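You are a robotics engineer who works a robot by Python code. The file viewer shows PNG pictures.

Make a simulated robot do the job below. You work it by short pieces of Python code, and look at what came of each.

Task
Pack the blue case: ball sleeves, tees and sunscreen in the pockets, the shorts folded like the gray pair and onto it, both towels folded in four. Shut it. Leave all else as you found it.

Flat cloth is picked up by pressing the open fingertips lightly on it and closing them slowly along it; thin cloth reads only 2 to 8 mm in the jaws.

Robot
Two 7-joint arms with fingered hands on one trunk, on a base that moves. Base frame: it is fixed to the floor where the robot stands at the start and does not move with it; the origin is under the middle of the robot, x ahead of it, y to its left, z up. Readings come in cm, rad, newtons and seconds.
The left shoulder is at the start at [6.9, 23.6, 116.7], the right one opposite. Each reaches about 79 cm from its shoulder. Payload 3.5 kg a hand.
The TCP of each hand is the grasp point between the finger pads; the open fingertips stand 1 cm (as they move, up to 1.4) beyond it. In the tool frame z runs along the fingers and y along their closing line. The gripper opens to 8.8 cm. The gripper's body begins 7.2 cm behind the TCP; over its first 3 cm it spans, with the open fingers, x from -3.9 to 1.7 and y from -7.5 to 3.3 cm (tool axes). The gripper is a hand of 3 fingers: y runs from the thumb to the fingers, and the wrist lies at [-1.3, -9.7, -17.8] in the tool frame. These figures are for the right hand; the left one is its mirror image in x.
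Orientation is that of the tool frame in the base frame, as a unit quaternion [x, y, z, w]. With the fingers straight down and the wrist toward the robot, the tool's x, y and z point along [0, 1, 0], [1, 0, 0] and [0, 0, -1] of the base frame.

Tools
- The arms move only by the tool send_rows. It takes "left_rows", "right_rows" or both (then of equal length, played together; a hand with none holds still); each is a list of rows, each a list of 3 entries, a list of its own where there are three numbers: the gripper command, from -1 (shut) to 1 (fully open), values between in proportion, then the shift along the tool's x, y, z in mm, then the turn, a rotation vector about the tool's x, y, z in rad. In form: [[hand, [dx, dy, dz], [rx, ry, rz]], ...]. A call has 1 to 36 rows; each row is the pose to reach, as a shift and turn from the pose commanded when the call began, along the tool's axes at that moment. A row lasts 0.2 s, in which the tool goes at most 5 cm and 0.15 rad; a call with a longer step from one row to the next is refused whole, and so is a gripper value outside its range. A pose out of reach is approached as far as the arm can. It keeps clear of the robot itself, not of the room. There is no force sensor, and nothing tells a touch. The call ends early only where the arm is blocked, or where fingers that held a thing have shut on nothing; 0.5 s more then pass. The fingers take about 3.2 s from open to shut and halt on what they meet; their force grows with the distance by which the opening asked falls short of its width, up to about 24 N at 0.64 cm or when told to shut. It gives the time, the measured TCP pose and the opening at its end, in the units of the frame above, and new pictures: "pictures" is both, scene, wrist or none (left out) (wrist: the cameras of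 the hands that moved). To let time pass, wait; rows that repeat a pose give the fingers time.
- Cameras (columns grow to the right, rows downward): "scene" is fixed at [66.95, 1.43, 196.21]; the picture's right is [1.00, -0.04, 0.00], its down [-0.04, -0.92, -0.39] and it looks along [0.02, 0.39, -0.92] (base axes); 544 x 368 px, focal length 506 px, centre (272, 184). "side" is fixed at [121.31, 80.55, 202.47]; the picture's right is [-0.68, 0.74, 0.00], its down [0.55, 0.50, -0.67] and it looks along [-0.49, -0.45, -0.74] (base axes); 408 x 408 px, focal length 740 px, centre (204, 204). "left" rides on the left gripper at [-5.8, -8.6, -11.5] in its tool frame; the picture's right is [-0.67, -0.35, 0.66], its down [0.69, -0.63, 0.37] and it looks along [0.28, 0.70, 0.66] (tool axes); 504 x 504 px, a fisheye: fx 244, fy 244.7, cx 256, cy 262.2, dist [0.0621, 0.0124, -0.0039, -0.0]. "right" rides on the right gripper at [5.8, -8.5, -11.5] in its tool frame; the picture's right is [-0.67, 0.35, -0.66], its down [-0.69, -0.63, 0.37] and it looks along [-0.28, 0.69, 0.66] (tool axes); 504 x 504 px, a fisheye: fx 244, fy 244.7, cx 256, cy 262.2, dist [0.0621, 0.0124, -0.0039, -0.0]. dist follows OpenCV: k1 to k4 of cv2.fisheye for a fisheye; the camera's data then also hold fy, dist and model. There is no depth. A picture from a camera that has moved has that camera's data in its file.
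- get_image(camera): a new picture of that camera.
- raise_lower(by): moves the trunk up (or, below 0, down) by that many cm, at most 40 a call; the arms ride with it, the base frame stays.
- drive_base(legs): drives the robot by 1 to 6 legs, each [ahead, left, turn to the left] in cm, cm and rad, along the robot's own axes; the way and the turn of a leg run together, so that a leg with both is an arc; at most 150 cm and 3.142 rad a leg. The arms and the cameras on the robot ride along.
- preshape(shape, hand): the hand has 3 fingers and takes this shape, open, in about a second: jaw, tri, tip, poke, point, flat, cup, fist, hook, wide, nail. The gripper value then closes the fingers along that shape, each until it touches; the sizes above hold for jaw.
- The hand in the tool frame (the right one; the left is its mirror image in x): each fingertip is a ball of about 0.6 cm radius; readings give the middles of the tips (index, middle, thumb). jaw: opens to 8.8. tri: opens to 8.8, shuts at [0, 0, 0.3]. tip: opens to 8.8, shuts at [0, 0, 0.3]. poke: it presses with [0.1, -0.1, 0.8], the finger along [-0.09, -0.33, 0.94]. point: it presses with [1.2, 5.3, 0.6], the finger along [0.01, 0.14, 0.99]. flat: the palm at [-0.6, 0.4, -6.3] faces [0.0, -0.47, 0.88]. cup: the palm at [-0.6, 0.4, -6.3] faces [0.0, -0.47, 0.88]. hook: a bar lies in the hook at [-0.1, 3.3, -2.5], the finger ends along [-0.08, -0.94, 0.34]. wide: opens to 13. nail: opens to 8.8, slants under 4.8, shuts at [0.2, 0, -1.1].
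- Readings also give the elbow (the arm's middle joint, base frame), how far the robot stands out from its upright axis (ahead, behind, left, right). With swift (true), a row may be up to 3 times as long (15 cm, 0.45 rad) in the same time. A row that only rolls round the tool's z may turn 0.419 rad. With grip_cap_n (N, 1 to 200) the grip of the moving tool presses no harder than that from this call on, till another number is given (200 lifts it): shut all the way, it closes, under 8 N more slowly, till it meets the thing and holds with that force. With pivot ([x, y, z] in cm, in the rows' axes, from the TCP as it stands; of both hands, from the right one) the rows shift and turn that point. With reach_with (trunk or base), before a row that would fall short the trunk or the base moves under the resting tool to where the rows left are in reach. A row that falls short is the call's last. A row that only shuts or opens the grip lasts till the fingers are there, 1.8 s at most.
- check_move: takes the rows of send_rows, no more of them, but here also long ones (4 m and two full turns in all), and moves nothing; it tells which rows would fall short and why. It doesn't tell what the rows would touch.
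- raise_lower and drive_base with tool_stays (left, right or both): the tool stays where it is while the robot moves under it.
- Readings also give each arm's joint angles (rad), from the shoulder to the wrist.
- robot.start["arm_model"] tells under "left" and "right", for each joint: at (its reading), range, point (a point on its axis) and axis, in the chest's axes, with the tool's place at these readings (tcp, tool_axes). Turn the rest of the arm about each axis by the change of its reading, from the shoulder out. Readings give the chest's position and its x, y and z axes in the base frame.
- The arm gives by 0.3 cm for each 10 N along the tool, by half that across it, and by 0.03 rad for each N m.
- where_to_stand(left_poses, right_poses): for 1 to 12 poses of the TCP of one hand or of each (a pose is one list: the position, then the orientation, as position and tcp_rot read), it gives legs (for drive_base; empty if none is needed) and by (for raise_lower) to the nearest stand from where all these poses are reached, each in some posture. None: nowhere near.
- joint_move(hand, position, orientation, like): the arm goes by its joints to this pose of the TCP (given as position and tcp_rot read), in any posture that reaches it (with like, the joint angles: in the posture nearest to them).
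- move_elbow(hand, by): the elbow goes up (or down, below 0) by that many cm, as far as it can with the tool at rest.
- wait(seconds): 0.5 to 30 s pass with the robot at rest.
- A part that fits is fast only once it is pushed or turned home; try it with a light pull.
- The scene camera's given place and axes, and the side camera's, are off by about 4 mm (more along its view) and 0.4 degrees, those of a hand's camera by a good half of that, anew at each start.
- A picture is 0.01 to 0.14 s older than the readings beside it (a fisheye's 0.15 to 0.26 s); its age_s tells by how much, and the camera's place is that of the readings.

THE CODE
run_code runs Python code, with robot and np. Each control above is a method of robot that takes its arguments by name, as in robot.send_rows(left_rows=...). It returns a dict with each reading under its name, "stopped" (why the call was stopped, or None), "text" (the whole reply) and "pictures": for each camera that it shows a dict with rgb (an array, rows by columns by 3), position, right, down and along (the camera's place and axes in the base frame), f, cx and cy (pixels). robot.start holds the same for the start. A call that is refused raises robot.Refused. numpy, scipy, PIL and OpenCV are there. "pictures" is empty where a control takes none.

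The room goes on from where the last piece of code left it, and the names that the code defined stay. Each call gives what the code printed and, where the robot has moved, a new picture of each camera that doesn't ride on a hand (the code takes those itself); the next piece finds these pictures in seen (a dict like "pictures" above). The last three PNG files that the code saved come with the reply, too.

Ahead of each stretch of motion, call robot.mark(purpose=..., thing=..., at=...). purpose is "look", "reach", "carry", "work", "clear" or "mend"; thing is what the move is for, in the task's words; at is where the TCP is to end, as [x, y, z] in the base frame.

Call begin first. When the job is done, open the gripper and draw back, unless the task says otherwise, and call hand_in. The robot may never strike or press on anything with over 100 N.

Request:
begin()

```text
The code runs in /workdir/runs/start0.
t: 0.0
left_position: [40.89, 38.52, 127.26]
left_tcp_rot: [0.706, 0.708, -0.001, -0.001]
left_width: 8.76
left_shape: jaw
left_fingertips: [[-0.48, 4.94, 0.22], [0.84, 5.05, 0.28], [0.03, -4.99, 0.13]]
left_joint angles: [1.312, 1.765, -0.339, 1.822, 2.45, -2.107, 1.258]
left_elbow: [12.8, 51.6, 126.4]
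right_position: [46.53, -4.69, 120.42]
right_tcp_rot: [0.708, 0.707, -0.001, -0.001]
right_width: 8.76
right_shape: jaw
right_fingertips: [[0.46, 4.95, 0.18], [-0.96, 5.09, 0.37], [0.01, -4.99, 0.14]]
right_joint angles: [2.21, 0.953, -1.374, 1.862, -2.154, 1.819, -2.304]
right_elbow: [29.4, -33.8, 135.4]
trunk travel left (down, up): [-23.6, 21.8]
robot x, y, heading: [-0.31, -0.19, -0.002]
stands out: [53.0, 26.0, 58.0, 39.0]
chest position: [1.13, 0.13, 115.97]
chest axes: [[0.9916, -0.0001, -0.1293], [0.0, 1.0, -0.0012], [0.1293, 0.0011, 0.9916]]
at 0 s; pictures: scene, side
```

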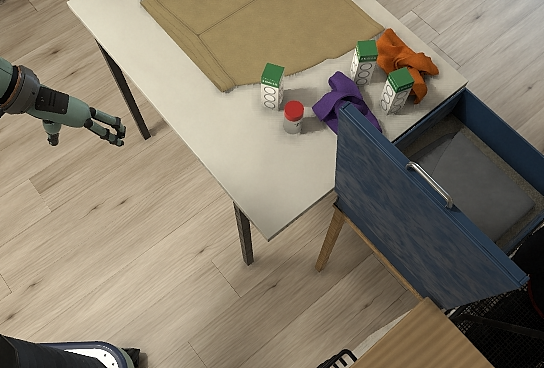

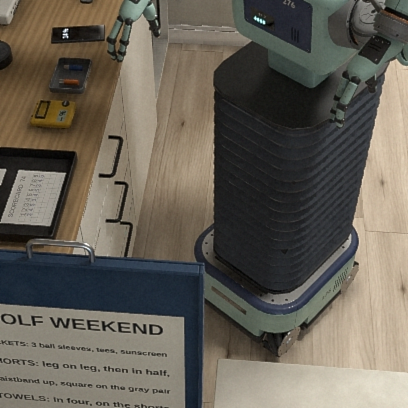

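```python
import numpy as np, cv2, json
from PIL import Image
print(robot.start.keys())
for k,v in robot.start.items():
    if k not in('pictures','text'): print(k, v)
def save(p,name,scale=2,crop=None):
    im=p['rgb'] if isinstance(p,dict) else p
    if crop: im=im[crop[1]:crop[3],crop[0]:crop[2]]
    im=cv2.resize(im,None,fx=scale,fy=scale,interpolation=cv2.INTER_CUBIC)
    Image.fromarray(im).save(name)
P={}
for c in ['scene','side','left','right']:
    r=robot.get_image(camera=c)
    P[c]=r['pictures'][c]
    print(c,{k:v for k,v in P[c].items() if k!='rgb'})
save(P['scene'],'scene.png',3)
save(P['left'],'left.png',2)
save(P['right'],'right.png',2)
```

```text
dict_keys(['stopped', 'text', 't', 'left_position', 'left_tcp_rot', 'left_width', 'left_shape', 'left_fingertips', 'left_joint angles', 'left_elbow', 'right_position', 'right_tcp_rot', 'right_width', 'right_shape', 'right_fingertips', 'right_joint angles', 'right_elbow', 'trunk travel left (down, up)', 'robot x, y, heading', 'stands out', 'chest position', 'chest axes', 'pictures', 'arm_model'])
stopped None
t 0.0
left_position [40.89, 38.52, 127.26]
left_tcp_rot [0.706, 0.708, -0.001, -0.001]
left_width 8.76
left_shape jaw
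left_fingertips [[-0.48, 4.94, 0.22], [0.84, 5.05, 0.28], [0.03, -4.99, 0.13]]
left_joint angles [1.312, 1.765, -0.339, 1.822, 2.45, -2.107, 1.258]
left_elbow [12.8, 51.6, 126.4]
right_position [46.53, -4.69, 120.42]
right_tcp_rot [0.708, 0.707, -0.001, -0.001]
right_width 8.76
right_shape jaw
right_fingertips [[0.46, 4.95, 0.18], [-0.96, 5.09, 0.37], [0.01, -4.99, 0.14]]
right_joint angles [2.21, 0.953, -1.374, 1.862, -2.154, 1.819, -2.304]
right_elbow [29.4, -33.8, 135.4]
trunk travel left (down, up) [-23.6, 21.8]
robot x, y, heading [-0.31, -0.19, -0.002]
stands out [53.0, 26.0, 58.0, 39.0]
chest position [1.13, 0.13, 115.97]
chest axes [[0.9916, -0.0001, -0.1293], [0.0, 1.0, -0.0012], [0.1293, 0.0011, 0.9916]]
arm_model {'left': {'at': [1.31319, 1.76488, -0.33824, 1.8216, 2.45062, -2.10626, 1.25891], 'range': [[-1.15192, 2.96706], [-0.40143, 2.56563], [-2.56563, 2.56563], [0.03491, 2.51327], [-2.86234, 2.86234], [-2.86234, 2.86234], [-3.00197, 3.00197]], 'point': [[3.68, 17.17, 0.11], [5.61, 23.47, 1.54], [6.52, 32.12, 3.98], [10.27, 51.5, 11.91], [15.66, 49.33, 19.55], [25.67, 39.46, 32.97], [29.53, 39.47, 29.05]], 'axis': [[0.0009, -0.955, -0.2966], [0.2524, -0.2868, 0.9242], [-0.1014, -0.9577, -0.2695], [0.824, 0.071, -0.5621], [-0.5149, 0.508, -0.6906], [-0.9379, -0.267, -0.2215], [-0.7011, -0.002, 0.7131]], 'slides': [False, False, False, False, False, False, False], 'tcp': [37.6, 38.23, 16.61], 'tool_axes': [[-0.0016, 1.0, 0.0012], [0.9914, 0.0014, 0.1308], [0.1308, 0.0014, -0.9914]]}, 'right': {'at': [2.20941, 0.9526, -1.3734, 1.86157, -2.15391, 1.81916, -2.30453], 'range': [[-1.15192, 2.96706], [-0.40143, 2.56563], [-2.56563, 2.56563], [0.03491, 2.51327], [-2.86234, 2.86234], [-2.86234, 2.86234], [-3.00197, 3.00197]], 'point': [[3.69, -17.43, 0.07], [5.28, -23.24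, 3.11], [11.03, -27.22, 8.82], [25.49, -33.92, 22.92], [29.03, -25.4, 25.52], [32.2, -6.26, 26.85], [36.05, -6.26, 22.92]], 'axis': [[-0.0006, -0.9557, 0.2944], [0.5981, -0.2363, -0.7658], [0.6364, -0.4408, 0.6331], [-0.682, 0.062, 0.7287], [0.1628, 0.9843, 0.0687], [-0.1088, 0.5824, -0.8056], [0.6996, 0.0011, -0.7146]], 'slides': [False, False, False, False, False, False, False], 'tcp': [44.1, -4.97, 10.47], 'tool_axes': [[0.0014, 1.0, 0.0029], [0.9917, -0.0018, 0.1287], [0.1287, 0.0027, -0.9917]]}}
scene {'position': array([ 66.95,   1.43, 196.21]), 'right': array([ 0.9992, -0.0398,  0.    ]), 'down': array([-0.0367, -0.9217, -0.3862]), 'along': array([ 0.0154,  0.3859, -0.9224]), 'f': 505.5, 'cx': 272.0, 'cy': 184.0, 'age_s': 0.098}
side {'position': array([121.31,  80.55, 202.47]), 'right': array([-0.6758,  0.7371,  0.    ]), 'down': array([ 0.5476,  0.502 , -0.6695]), 'along': array([-0.4935, -0.4524, -0.7428]), 'f': 739.5, 'cx': 204.0, 'cy': 204.0, 'age_s': 0.092}
left {'position': array([ 32.39,  32.73, 138.82]), 'right': array([-0.3484, -0.6711, -0.6545]), 'down': array([-0.6311,  0.6842, -0.3656]), 'along': array([ 0.6932,  0.2857, -0.6618]), 'f': 244.0, 'cx': 256.0, 'cy': 262.2, 'fy': 244.7, 'dist': array([ 0.0621,  0.0124, -0.0039, -0.    ]), 'model': 'fisheye', 'age_s': 0.185}
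right {'position': array([ 38.02,   1.12, 131.95]), 'right': array([ 0.3495, -0.6708,  0.6541]), 'down': array([-0.6321, -0.6842, -0.3639]), 'along': array([ 0.6916, -0.2863, -0.6631]), 'f': 244.0, 'cx': 256.0, 'cy': 262.2, 'fy': 244.7, 'dist': array([ 0.0621,  0.0124, -0.0039, -0.    ]), 'model': 'fisheye', 'age_s': 0.192}
at 0 s; pictures: scene.png, left.png, right.png
```

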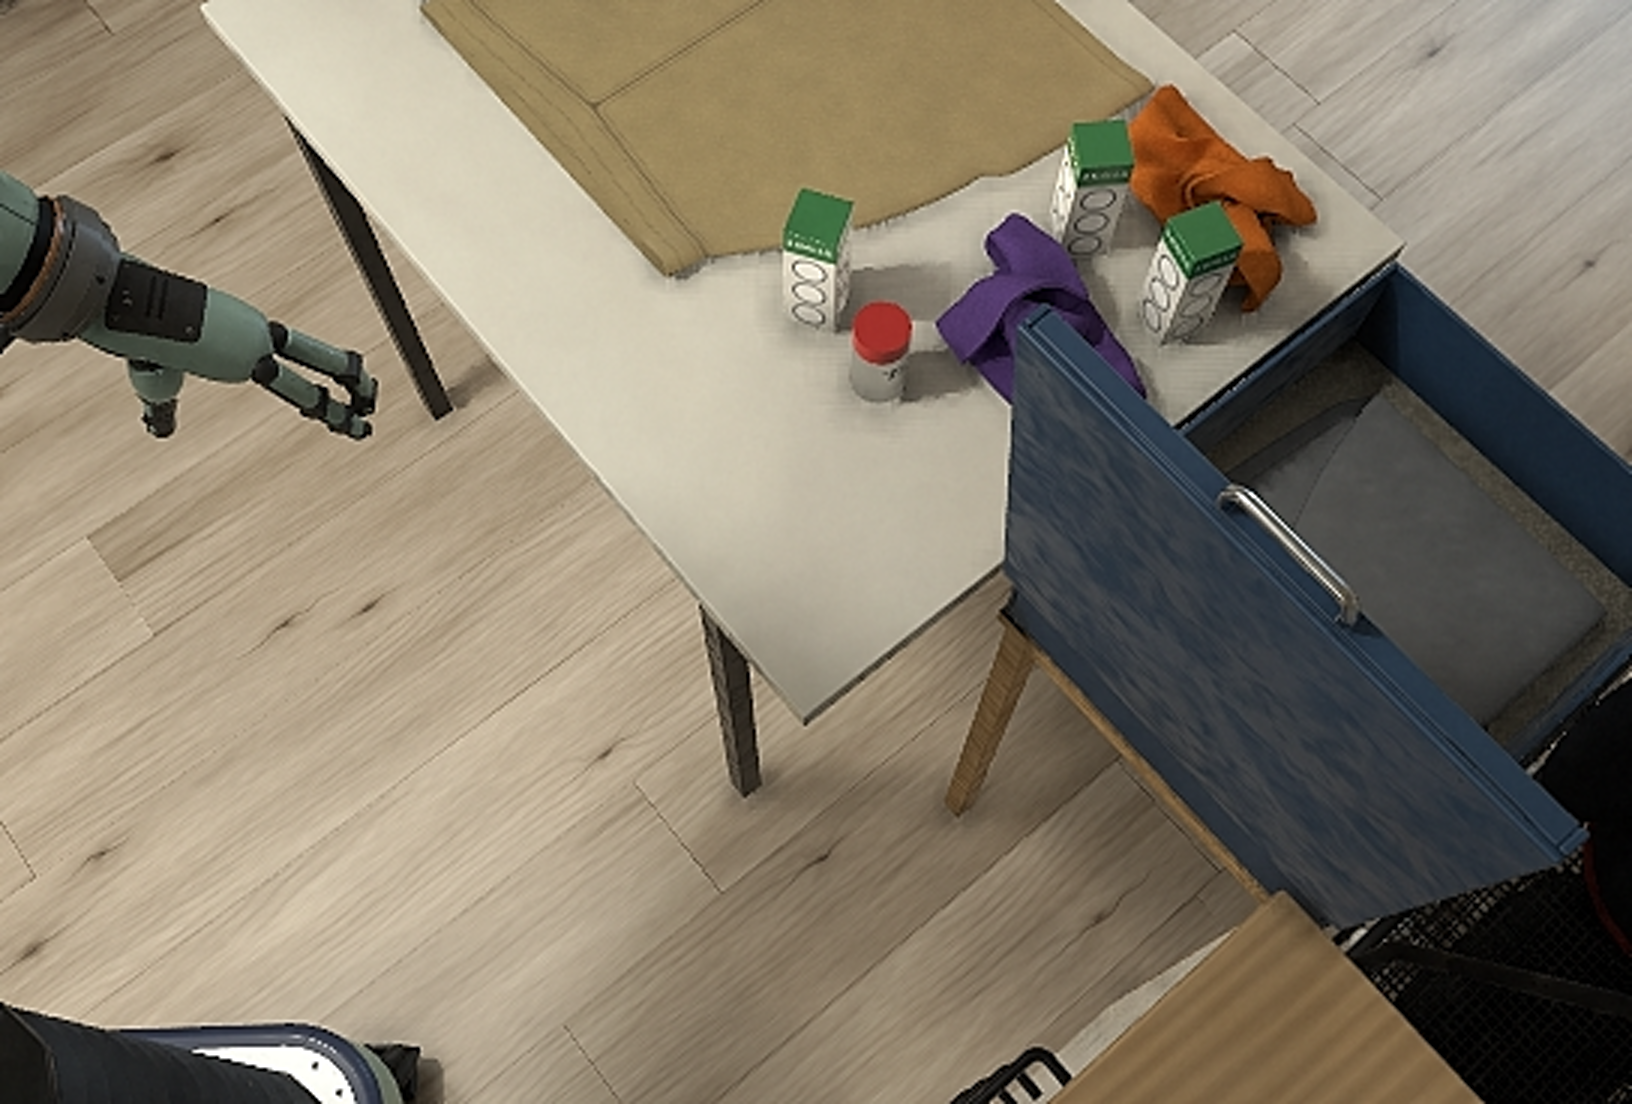

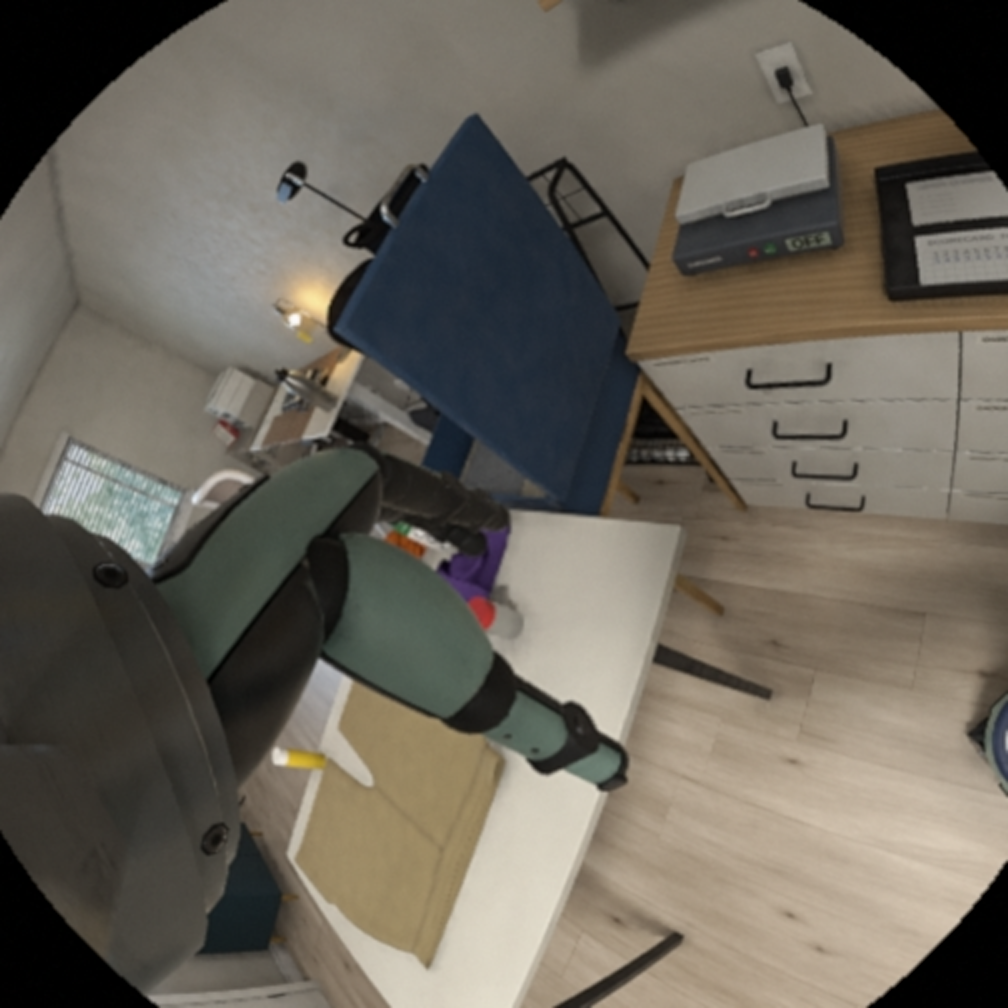

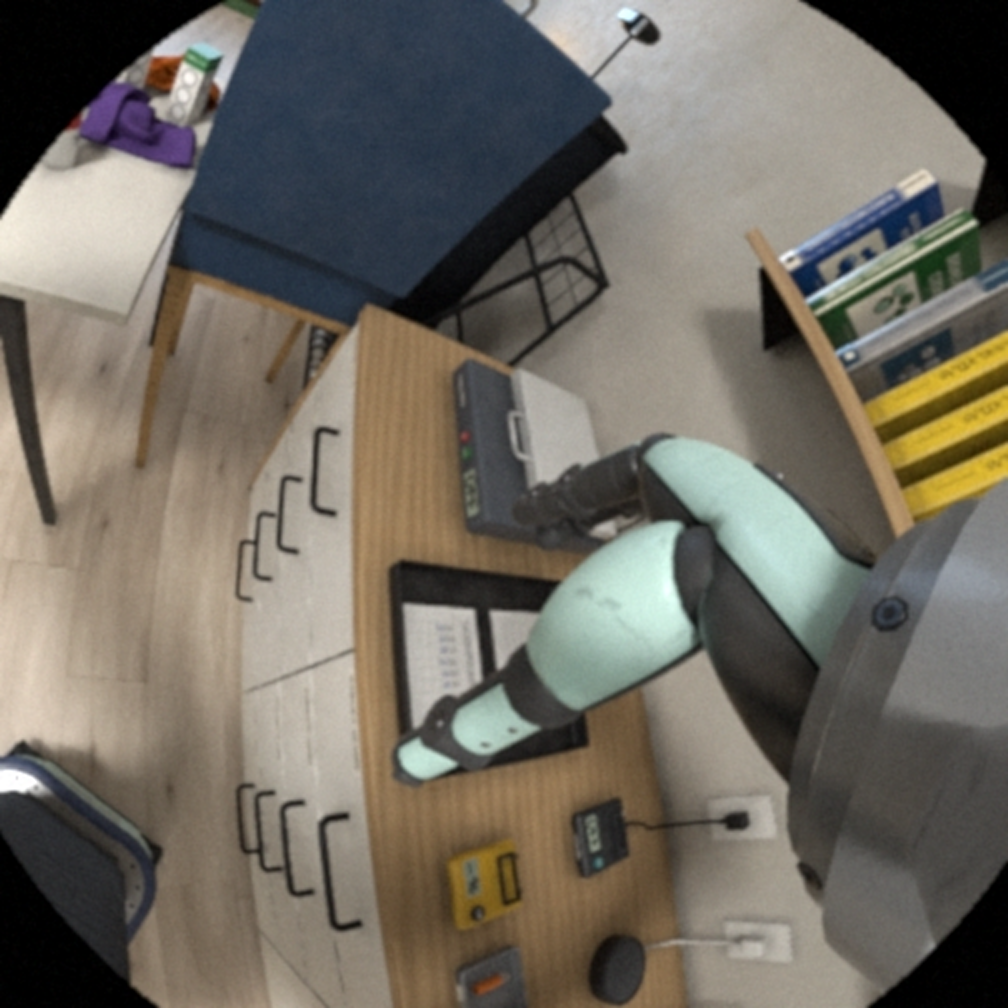

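```python
save(P['side'],'side.png',3)
save(P['scene'],'scene_c.png',6,crop=(240,0,544,200))
save(P['left'],'left_c.png',5,crop=(100,230,360,504))
```

```text
at 0 s; pictures: side.png, scene_c.png, left_c.png
```

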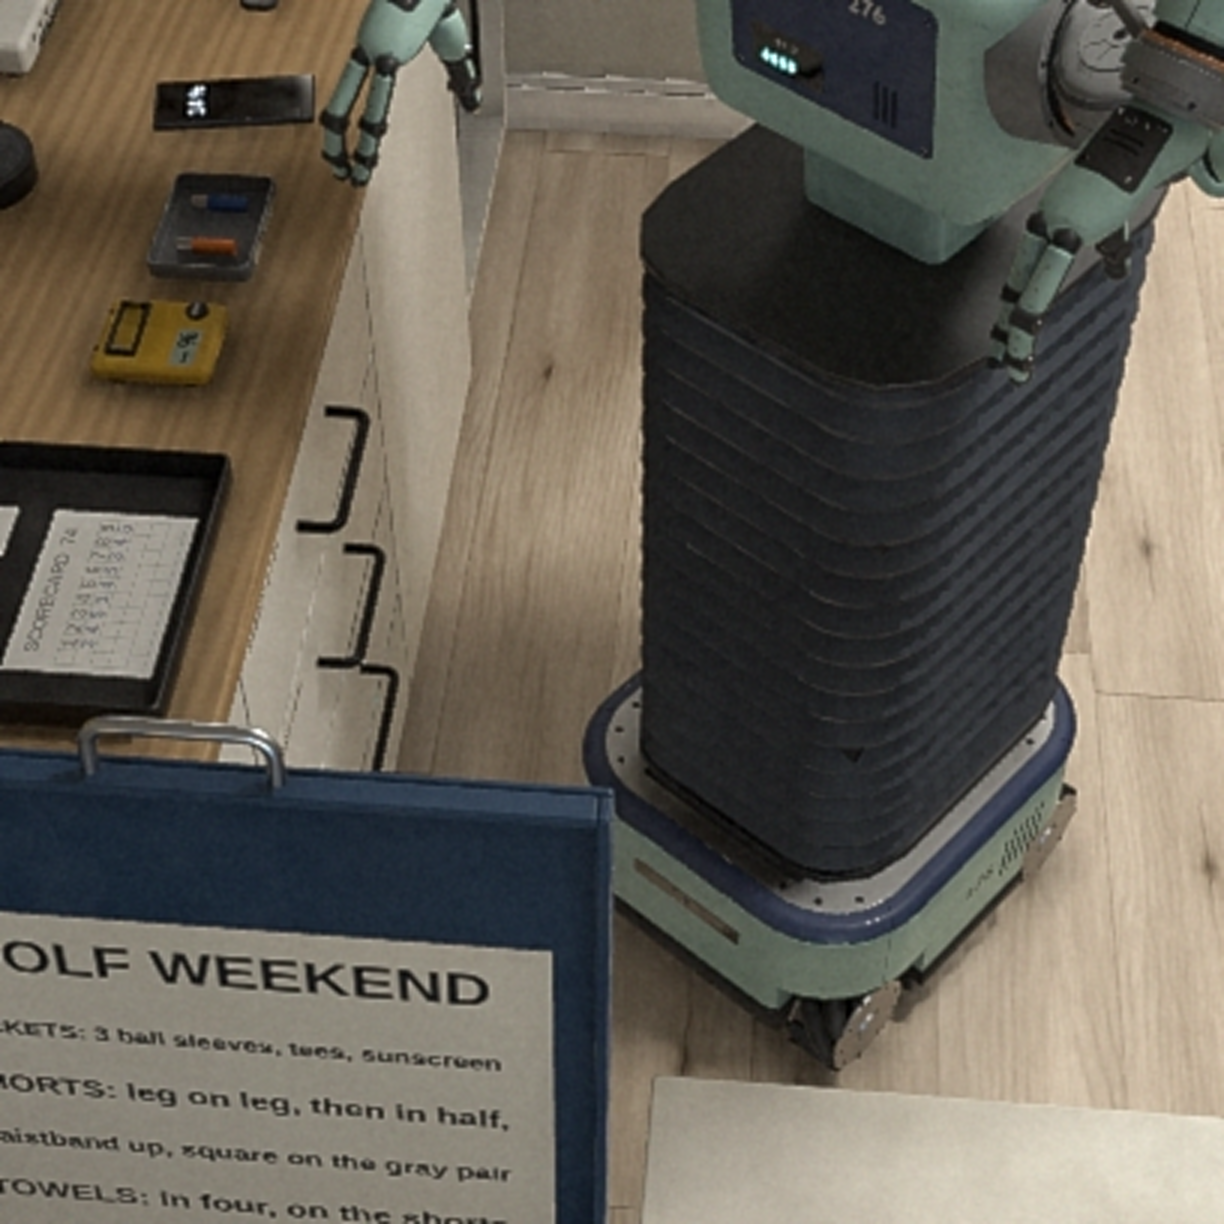

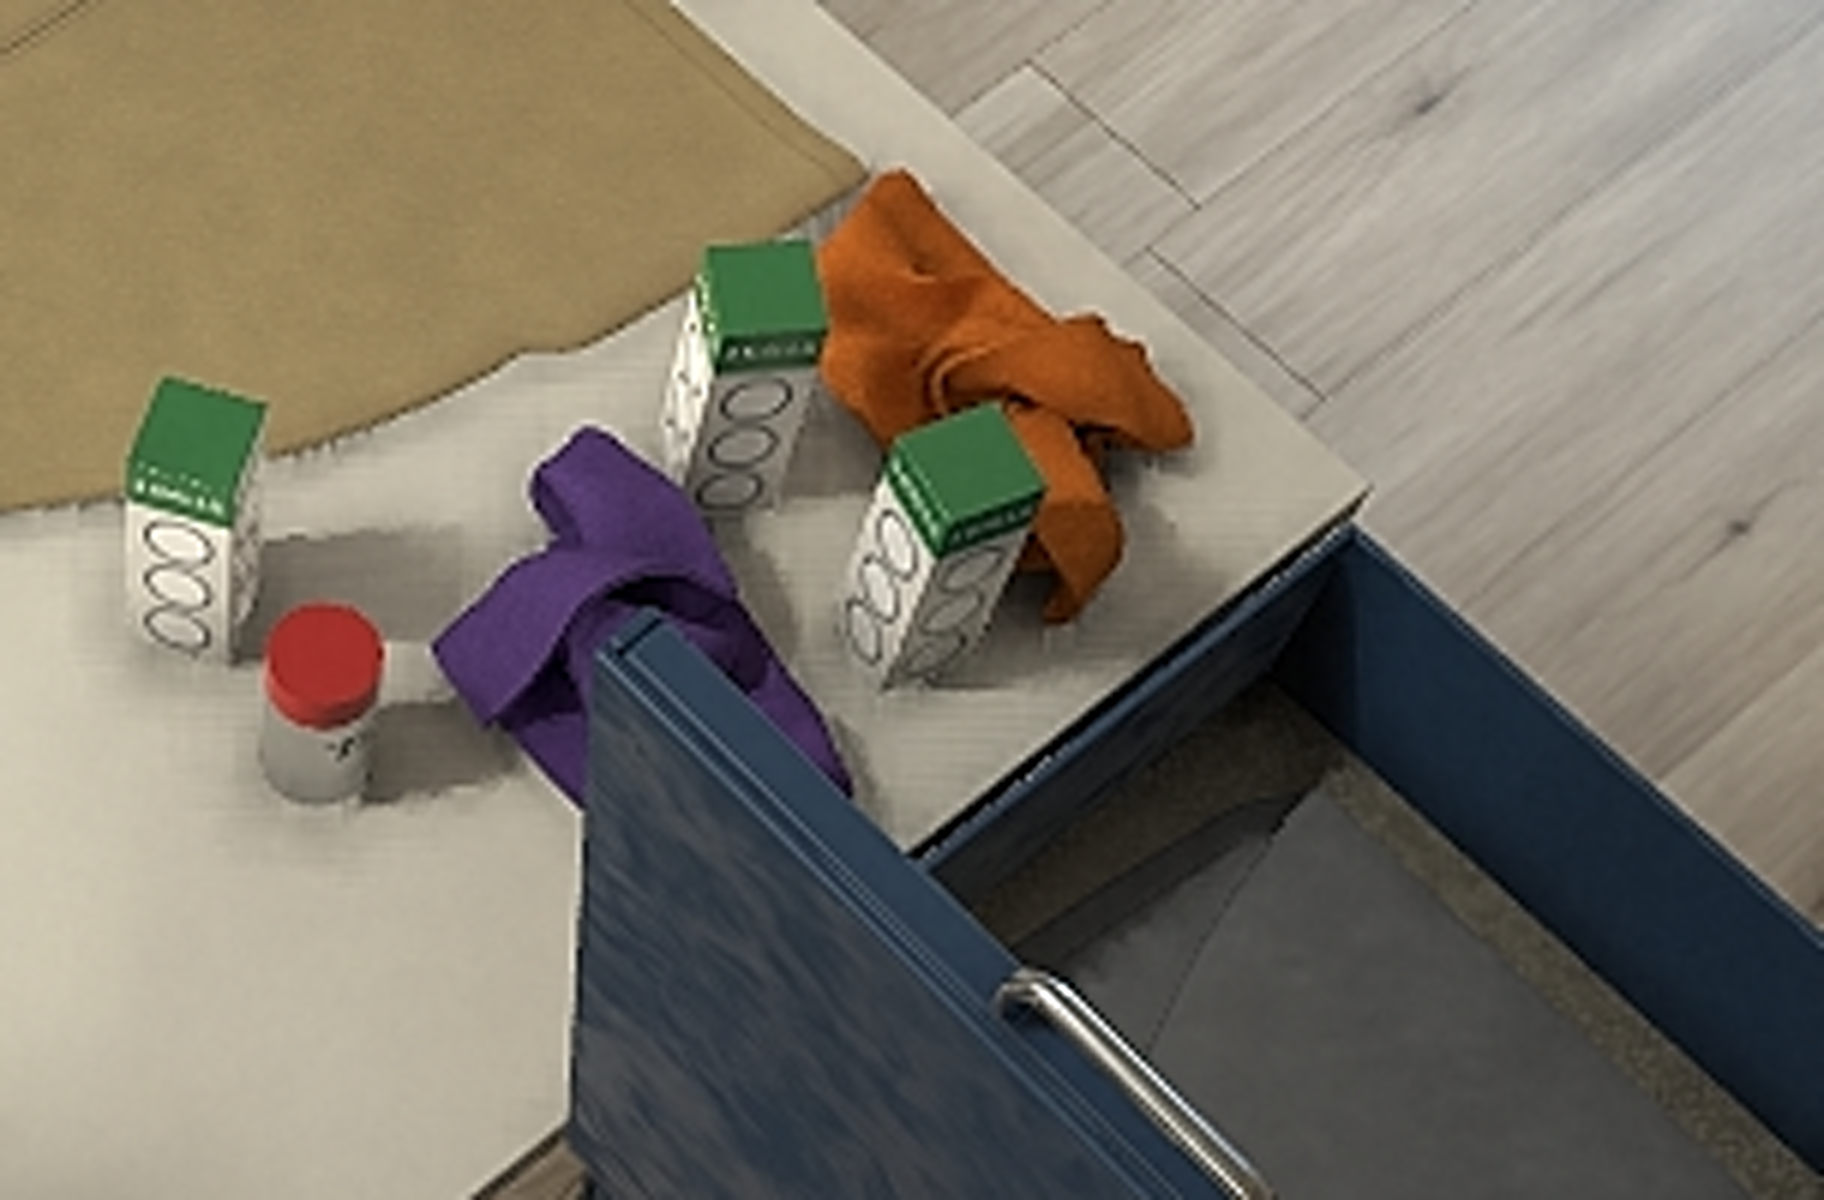

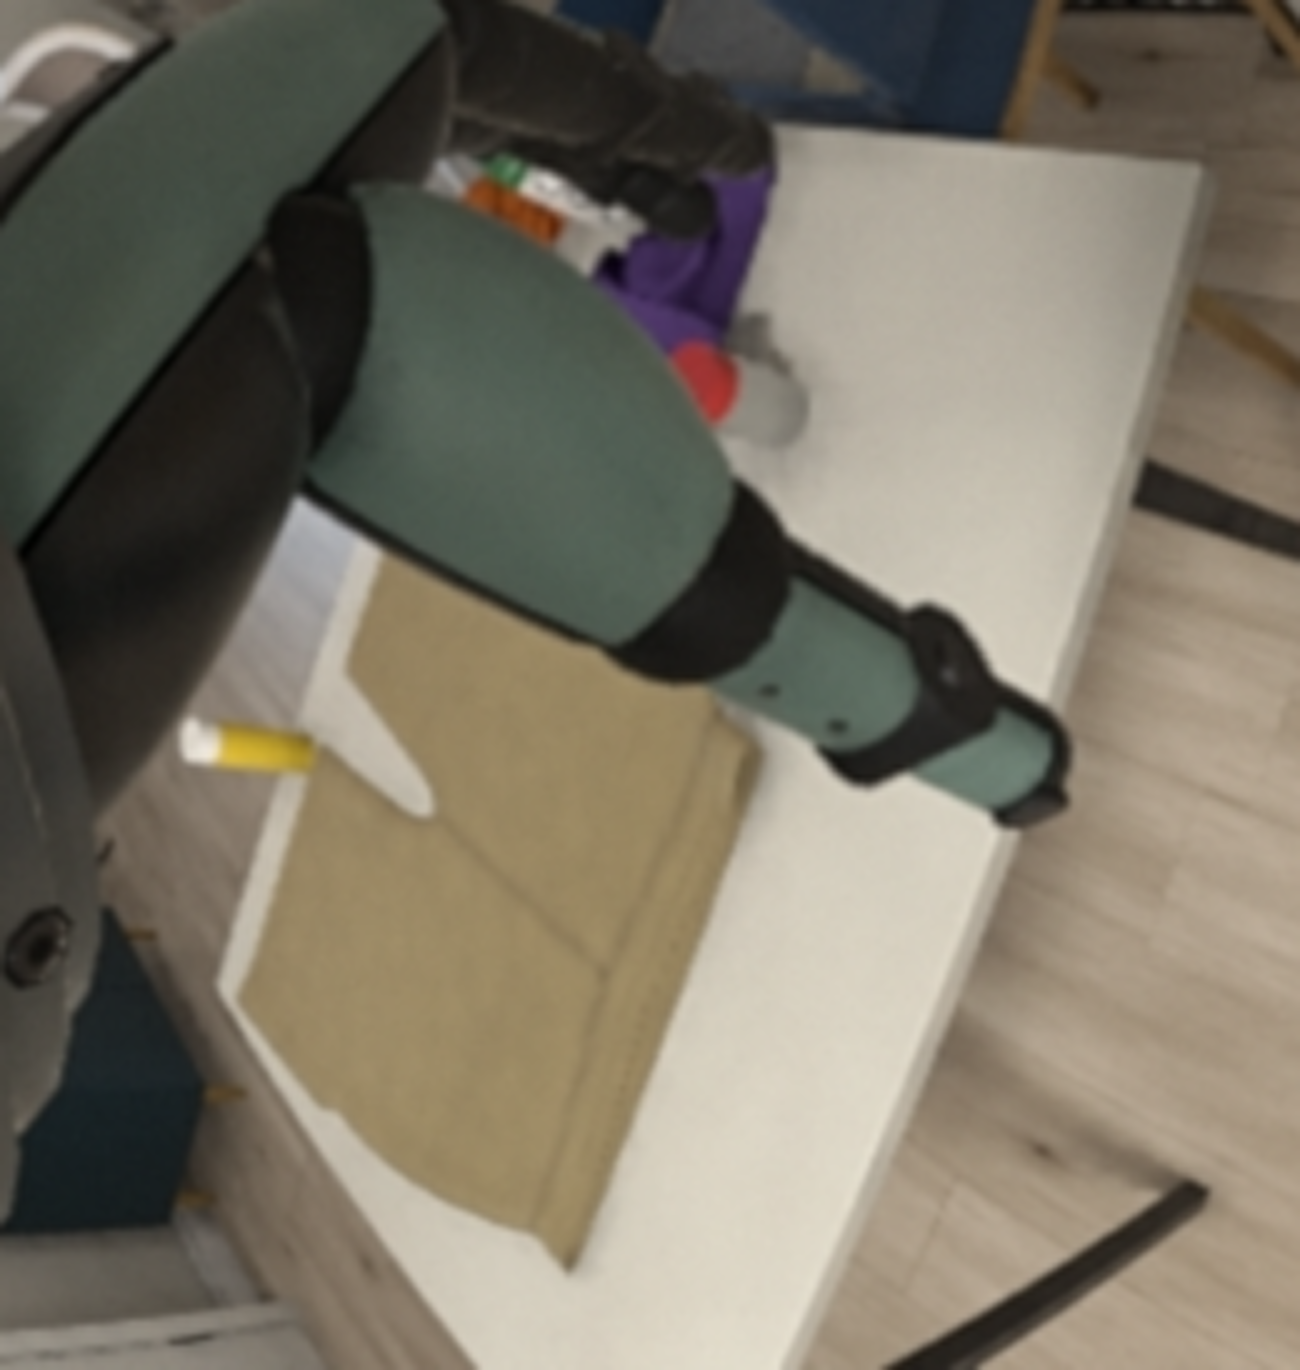

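```python
from scipy.spatial.transform import Rotation as Rot
np.set_printoptions(precision=2,suppress=True,linewidth=150)
def ray(c,u,v):
    if c.get('model')=='fisheye':
        x=(u-c['cx'])/c['f']; y=(v-c['cy'])/c['fy']
        td=np.hypot(x,y); th=td; k=c['dist']
        for _ in range(20):
            th=td/(1+k[0]*th**2+k[1]*th**4+k[2]*th**6+k[3]*th**8)
        s=np.sin(th)/max(td,1e-9)
        d=x*s*c['right']+y*s*c['down']+np.cos(th)*c['along']
    else:
        d=(u-c['cx'])/c['f']*c['right']+(v-c['cy'])/c['f']*c['down']+c['along']
    return np.array(c['position'],float),d/np.linalg.norm(d)
def proj(c,p):
    p=np.asarray(p,float); d=p-c['position']
    x=d@c['right'];y=d@c['down'];z=d@c['along']
    if c.get('model')=='fisheye':
        r=np.hypot(x,y); th=np.arctan2(r,z);k=c['dist']
        td=th*(1+k[0]*th**2+k[1]*th**4+k[2]*th**6+k[3]*th**8)
        s=td/np.maximum(r,1e-9)
        return np.stack([c['cx']+c['f']*x*s,c['cy']+c['fy']*y*s],-1)
    return np.stack([c['cx']+c['f']*x/z,c['cy']+c['f']*y/z],-1)
def onz(c,u,v,z):
    o,d=ray(c,u,v); return o+d*(z-o[2])/d[2]
def tri(*obs):
    A=np.zeros((3,3));b=np.zeros(3);R=[]
    for c,u,v in obs:
        o,d=ray(c,u,v);M=np.eye(3)-np.outer(d,d);A+=M;b+=M@o;R.append((M,o))
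    p=np.linalg.solve(A,b)
    return p,[round(float(np.linalg.norm(M@(p-o))),2) for M,o in R]
S,D,L,R_=P['scene'],P['side'],P['left'],P['right']
P0=dict(P)
print('table near corner',tri((S,806/3,720/3),(D,655/3,1077/3),(L,682/2,526/2),(R_,125/2,316/2)))
print('lid corner',tri((S,1047/3,305/3),(D,612/3,793/3),(L,333/2,333/2)))
print('lid other corner',tri((S,1587/3,830/3),(L,476/2,114/2),(R_,611/2,101/2)))
print('cabinet corner',tri((S,1280/3,893/3),(L,626/2,355/2),(R_,363/2,303/2)))
print('shorts corner',tri((S,672/3,277/3),(L,100+760/5,230+750/5)))
print('shorts seam',tri((S,597/3,104/3),(L,100+605/5,230+972/5)))
print('table leg foot',tri((S,745/3,795/3),(L,770/2,694/2),(R_,50/2,522/2)))
print('jar top',tri((S,882/3,325/3),(L,100+700/5,230+380/5)))
```

```text
table near corner (array([67.87, 35.22, 82.17]), [0.42, 0.06, 0.45, 0.27])
lid corner (array([ 80.15,  43.28, 128.6 ]), [0.48, 0.78, 0.93])
lid other corner (array([102.55,  14.41, 127.74]), [0.57, 0.26, 0.47])
cabinet corner (array([103.22,  21.25,  80.23]), [0.73, 0.7, 0.12])
shorts corner (array([57.25, 75.48, 83.25]), [0.22, 0.22])
shorts seam (array([50.55, 93.95, 83.32]), [0.17, 0.17])
table leg foot (array([59.98, 49.45,  3.24]), [0.99, 0.78, 0.53])
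jar top (array([74.81, 64.9 , 90.69]), [0.22, 0.22])
at 0 s; pictures: none, as the robot has not moved
```

```python
ZT=82.4
for n,(u,v) in dict(near=(806,720),left=(202,6),right=(1405,244),edge=(1122,0)).items(): print(n,onz(S,u/3,v/3,ZT))
print('far corner',onz(L,100+218/5,230+985/5,ZT))
print('sunscreen',onz(L,100+305/5,230+752/5,ZT))
def topview(c,z,org,ex,ey,xr,yr,res=0.1):
    xs=np.arange(xr[0],xr[1],res); ys=np.arange(yr[1],yr[0],-res)
    X,Y=np.meshgrid(xs,ys)
    W=org[None,None,:]*[1,1,0]+X[...,None]*ex+Y[...,None]*ey+np.array([0,0,z])
    uv=proj(c,W).astype(np.float32)
    im=cv2.remap(c['rgb'],uv[...,0],uv[...,1],cv2.INTER_CUBIC)
    return im
def grid(im,xr,yr,res,step=10):
    im=im.copy();ov=im.copy()
    for x in range(int(np.ceil(xr[0]/step))*step,int(xr[1])+1,step):
        u=int(round((x-xr[0])/res));cv2.line(ov,(u,0),(u,im.shape[0]),(0,255,255),1);cv2.putText(im,str(x),(u+2,12),0,0.45,(255,0,0),1);cv2.putText(ov,str(x),(u+2,12),0,0.45,(255,0,0),1)
    for y in range(int(np.ceil(yr[0]/step))*step,int(yr[1])+1,step):
        v=int(round((yr[1]-y)/res));cv2.line(ov,(0,v),(im.shape[1],v),(0,255,255),1);cv2.putText(im,str(y),(2,v-2),0,0.45,(255,0,0),1);cv2.putText(ov,str(y),(2,v-2),0,0.45,(255,0,0),1)
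    return cv2.addWeighted(im,0.7,ov,0.3,0)
o=np.zeros(3);ex=np.array([1.,0,0]);ey=np.array([0,1.,0])
xr=(-30,170);yr=(-40,180)
Image.fromarray(grid(topview(S,ZT,o,ex,ey,xr,yr,0.2),xr,yr,0.2)).save('a.png')
Image.fromarray(grid(topview(L,ZT,o,ex,ey,xr,yr,0.2),xr,yr,0.2)).save('b.png')
xr=(-100,300);yr=(-100,300)
Image.fromarray(grid(topview(L,0,o,ex,ey,xr,yr,0.4),xr,yr,0.4,20)).save('c.png')
```

```text
near [67.51 34.92 82.4 ]
left [ 12.33 108.05  82.4 ]
right [122.37  76.63  82.4 ]
edge [100.49 105.27  82.4 ]
far corner [ 67.55 149.03  82.4 ]
sunscreen [ 81.92 125.67  82.4 ]
at 0 s; pictures: a.png, b.png, c.png
```

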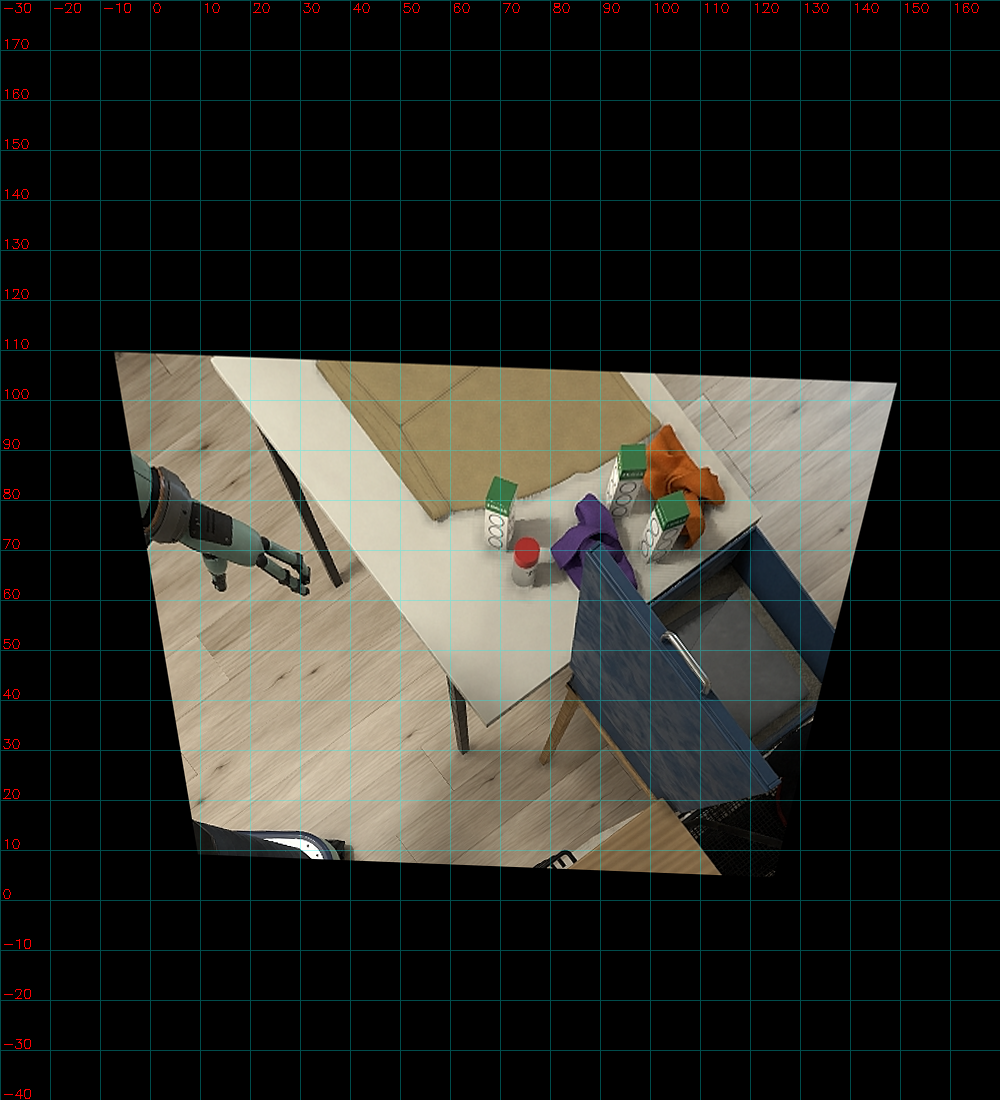

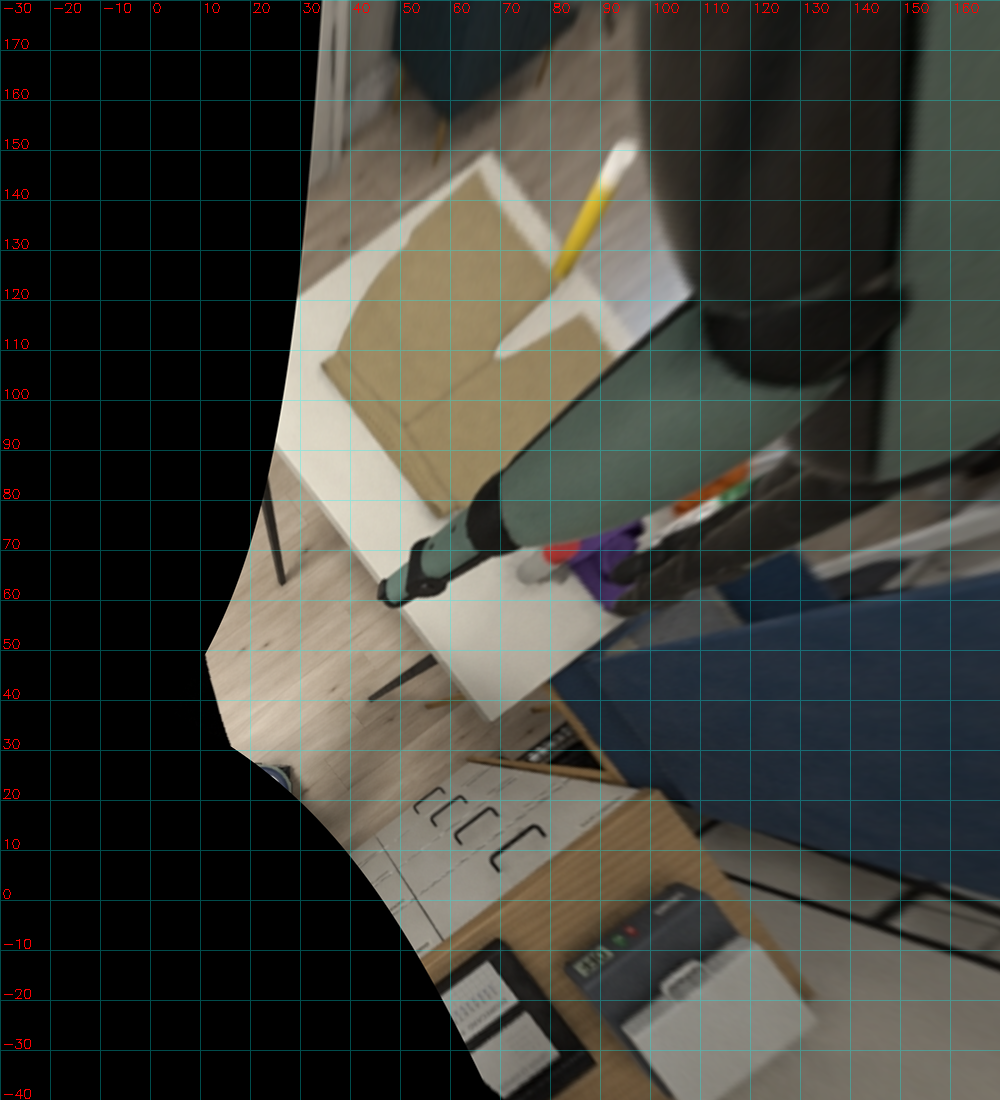

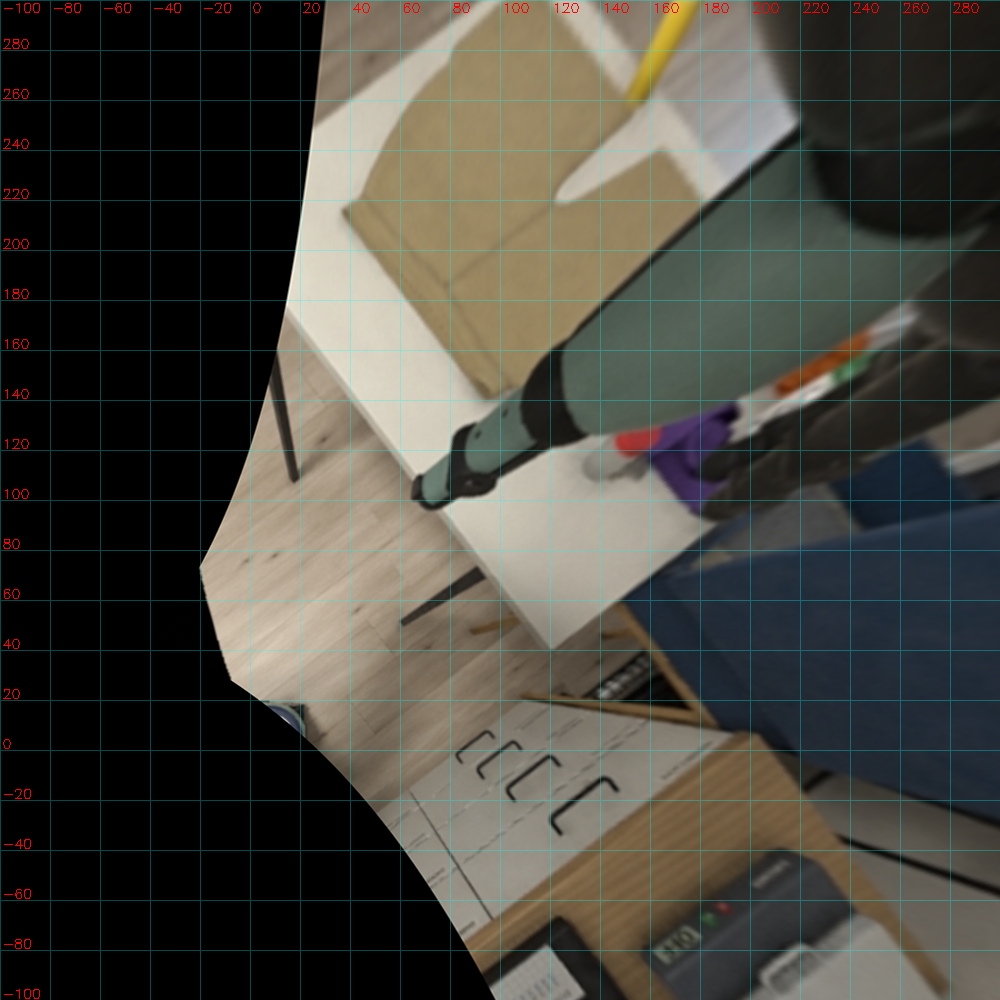

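```python
TH=np.radians(217.2)
EX=np.array([np.cos(TH),np.sin(TH),0]);EY=np.array([-np.sin(TH),np.cos(TH),0]);EZ=np.array([0,0,1.])
O=np.array([122.37,76.63,0]);RT=np.stack([EX,EY,EZ],1)
def W(p): return O+RT@np.asarray(p,float)
def T(p): return RT.T@(np.asarray(p,float)-O)
for n,p in dict(near=[67.51,34.92,0],left=[12.33,108.05,0],edge=[100.49,105.27,0],far=[67.55,149.03,0],robot=[0,0,0],cab=[103.22,21.25,80],lid1=[80.15,43.28,128.6],lid2=[102.55,14.41,127.7],sun=[81.92,125.67,82.4]).items(): print(n,T(p))
print('dresser legs',T(onz(L,100+240/5,230+1093/5,0)),T(onz(L,100+213/5,230+1200/5,0)),T(onz(L,100+155/5,230+935/5,0)))
print('wall',T(onz(L,100+300/5,230+1310/5,0)),T(onz(L,100+200/5,230+1230/5,0)))
def tv(c,z,Xr,Yr,res=0.1,step=10,g=True):
    # view with X up, Y to the left; horizontal axis = -Y
    ys=np.arange(Yr[1],Yr[0],-res); xs=np.arange(Xr[1],Xr[0],-res)
    Y,X=np.meshgrid(ys,xs)
    Wp=O+X[...,None]*EX+Y[...,None]*EY+np.array([0,0,z])
    uv=proj(c,Wp).astype(np.float32)
    im=cv2.remap(c['rgb'],uv[...,0],uv[...,1],cv2.INTER_CUBIC)
    if not g: return im
    ov=im.copy()
    for y in range(int(np.ceil(Yr[0]/step))*step,int(np.floor(Yr[1]))+1,step):
        u=int(round((Yr[1]-y)/res));cv2.line(ov,(u,0),(u,im.shape[0]),(0,255,255),1)
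        for a in(im,ov):cv2.putText(a,str(y),(u+2,12),0,0.45,(255,0,0),1)
    for x in range(int(np.ceil(Xr[0]/step))*step,int(np.floor(Xr[1]))+1,step):
        v=int(round((Xr[1]-x)/res));cv2.line(ov,(0,v),(im.shape[1],v),(0,255,255),1)
        for a in(im,ov):cv2.putText(a,str(x),(2,v-2),0,0.45,(255,0,0),1)
    return cv2.addWeighted(im,0.72,ov,0.28,0)
def sv(im,n): Image.fromarray(im).save(n)
sv(tv(L,0,(-250,200),(-300,100),0.4,20),'a.png')
sv(tv(S,ZT,(-10,80),(-100,55),0.1),'b.png')
def rect(c,fwd,fov=90,n=800,up=np.array([0,0,1.])):
    fwd=np.array(fwd,float);fwd/=np.linalg.norm(fwd);r=np.cross(fwd,up);r/=np.linalg.norm(r);d=np.cross(fwd,r)
    f=n/2/np.tan(np.radians(fov/2));U,V=np.meshgrid(np.arange(n)-n/2,np.arange(n)-n/2)
    Wp=c['position']+100*(fwd+U[...,None]/f*r+V[...,None]/f*d)
    uv=proj(c,Wp).astype(np.float32)
    im=cv2.remap(c['rgb'],uv[...,0],uv[...,1],cv2.INTER_CUBIC)
    return dict(rgb=im,position=c['position'],right=r,down=d,along=fwd,f=f,cx=n/2,cy=n/2)
sv(rect(L,RT@[-1,0.0,-0.1],100,1000)['rgb'],'c.png')
```

```text
near [68.92  0.05  0.  ]
left [ 68.65 -91.56   0.  ]
edge [  0.11 -36.04   0.  ]
far [ -0.11 -90.81   0.  ]
robot [143.8  -12.95   0.  ]
cab [48.74 32.53 80.  ]
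lid1 [ 53.79   1.04 128.6 ]
lid2 [ 53.41  37.58 127.7 ]
sun [  2.57 -63.52  82.4 ]
dresser legs [-120.87 -208.94    0.  ] [-119.16 -240.26    0.  ] [-182.76 -207.58    0.  ]
wall [ -76.41 -232.31    0.  ] [-120.99 -251.81    0.  ]
at 0 s; pictures: a.png, b.png, c.png
```

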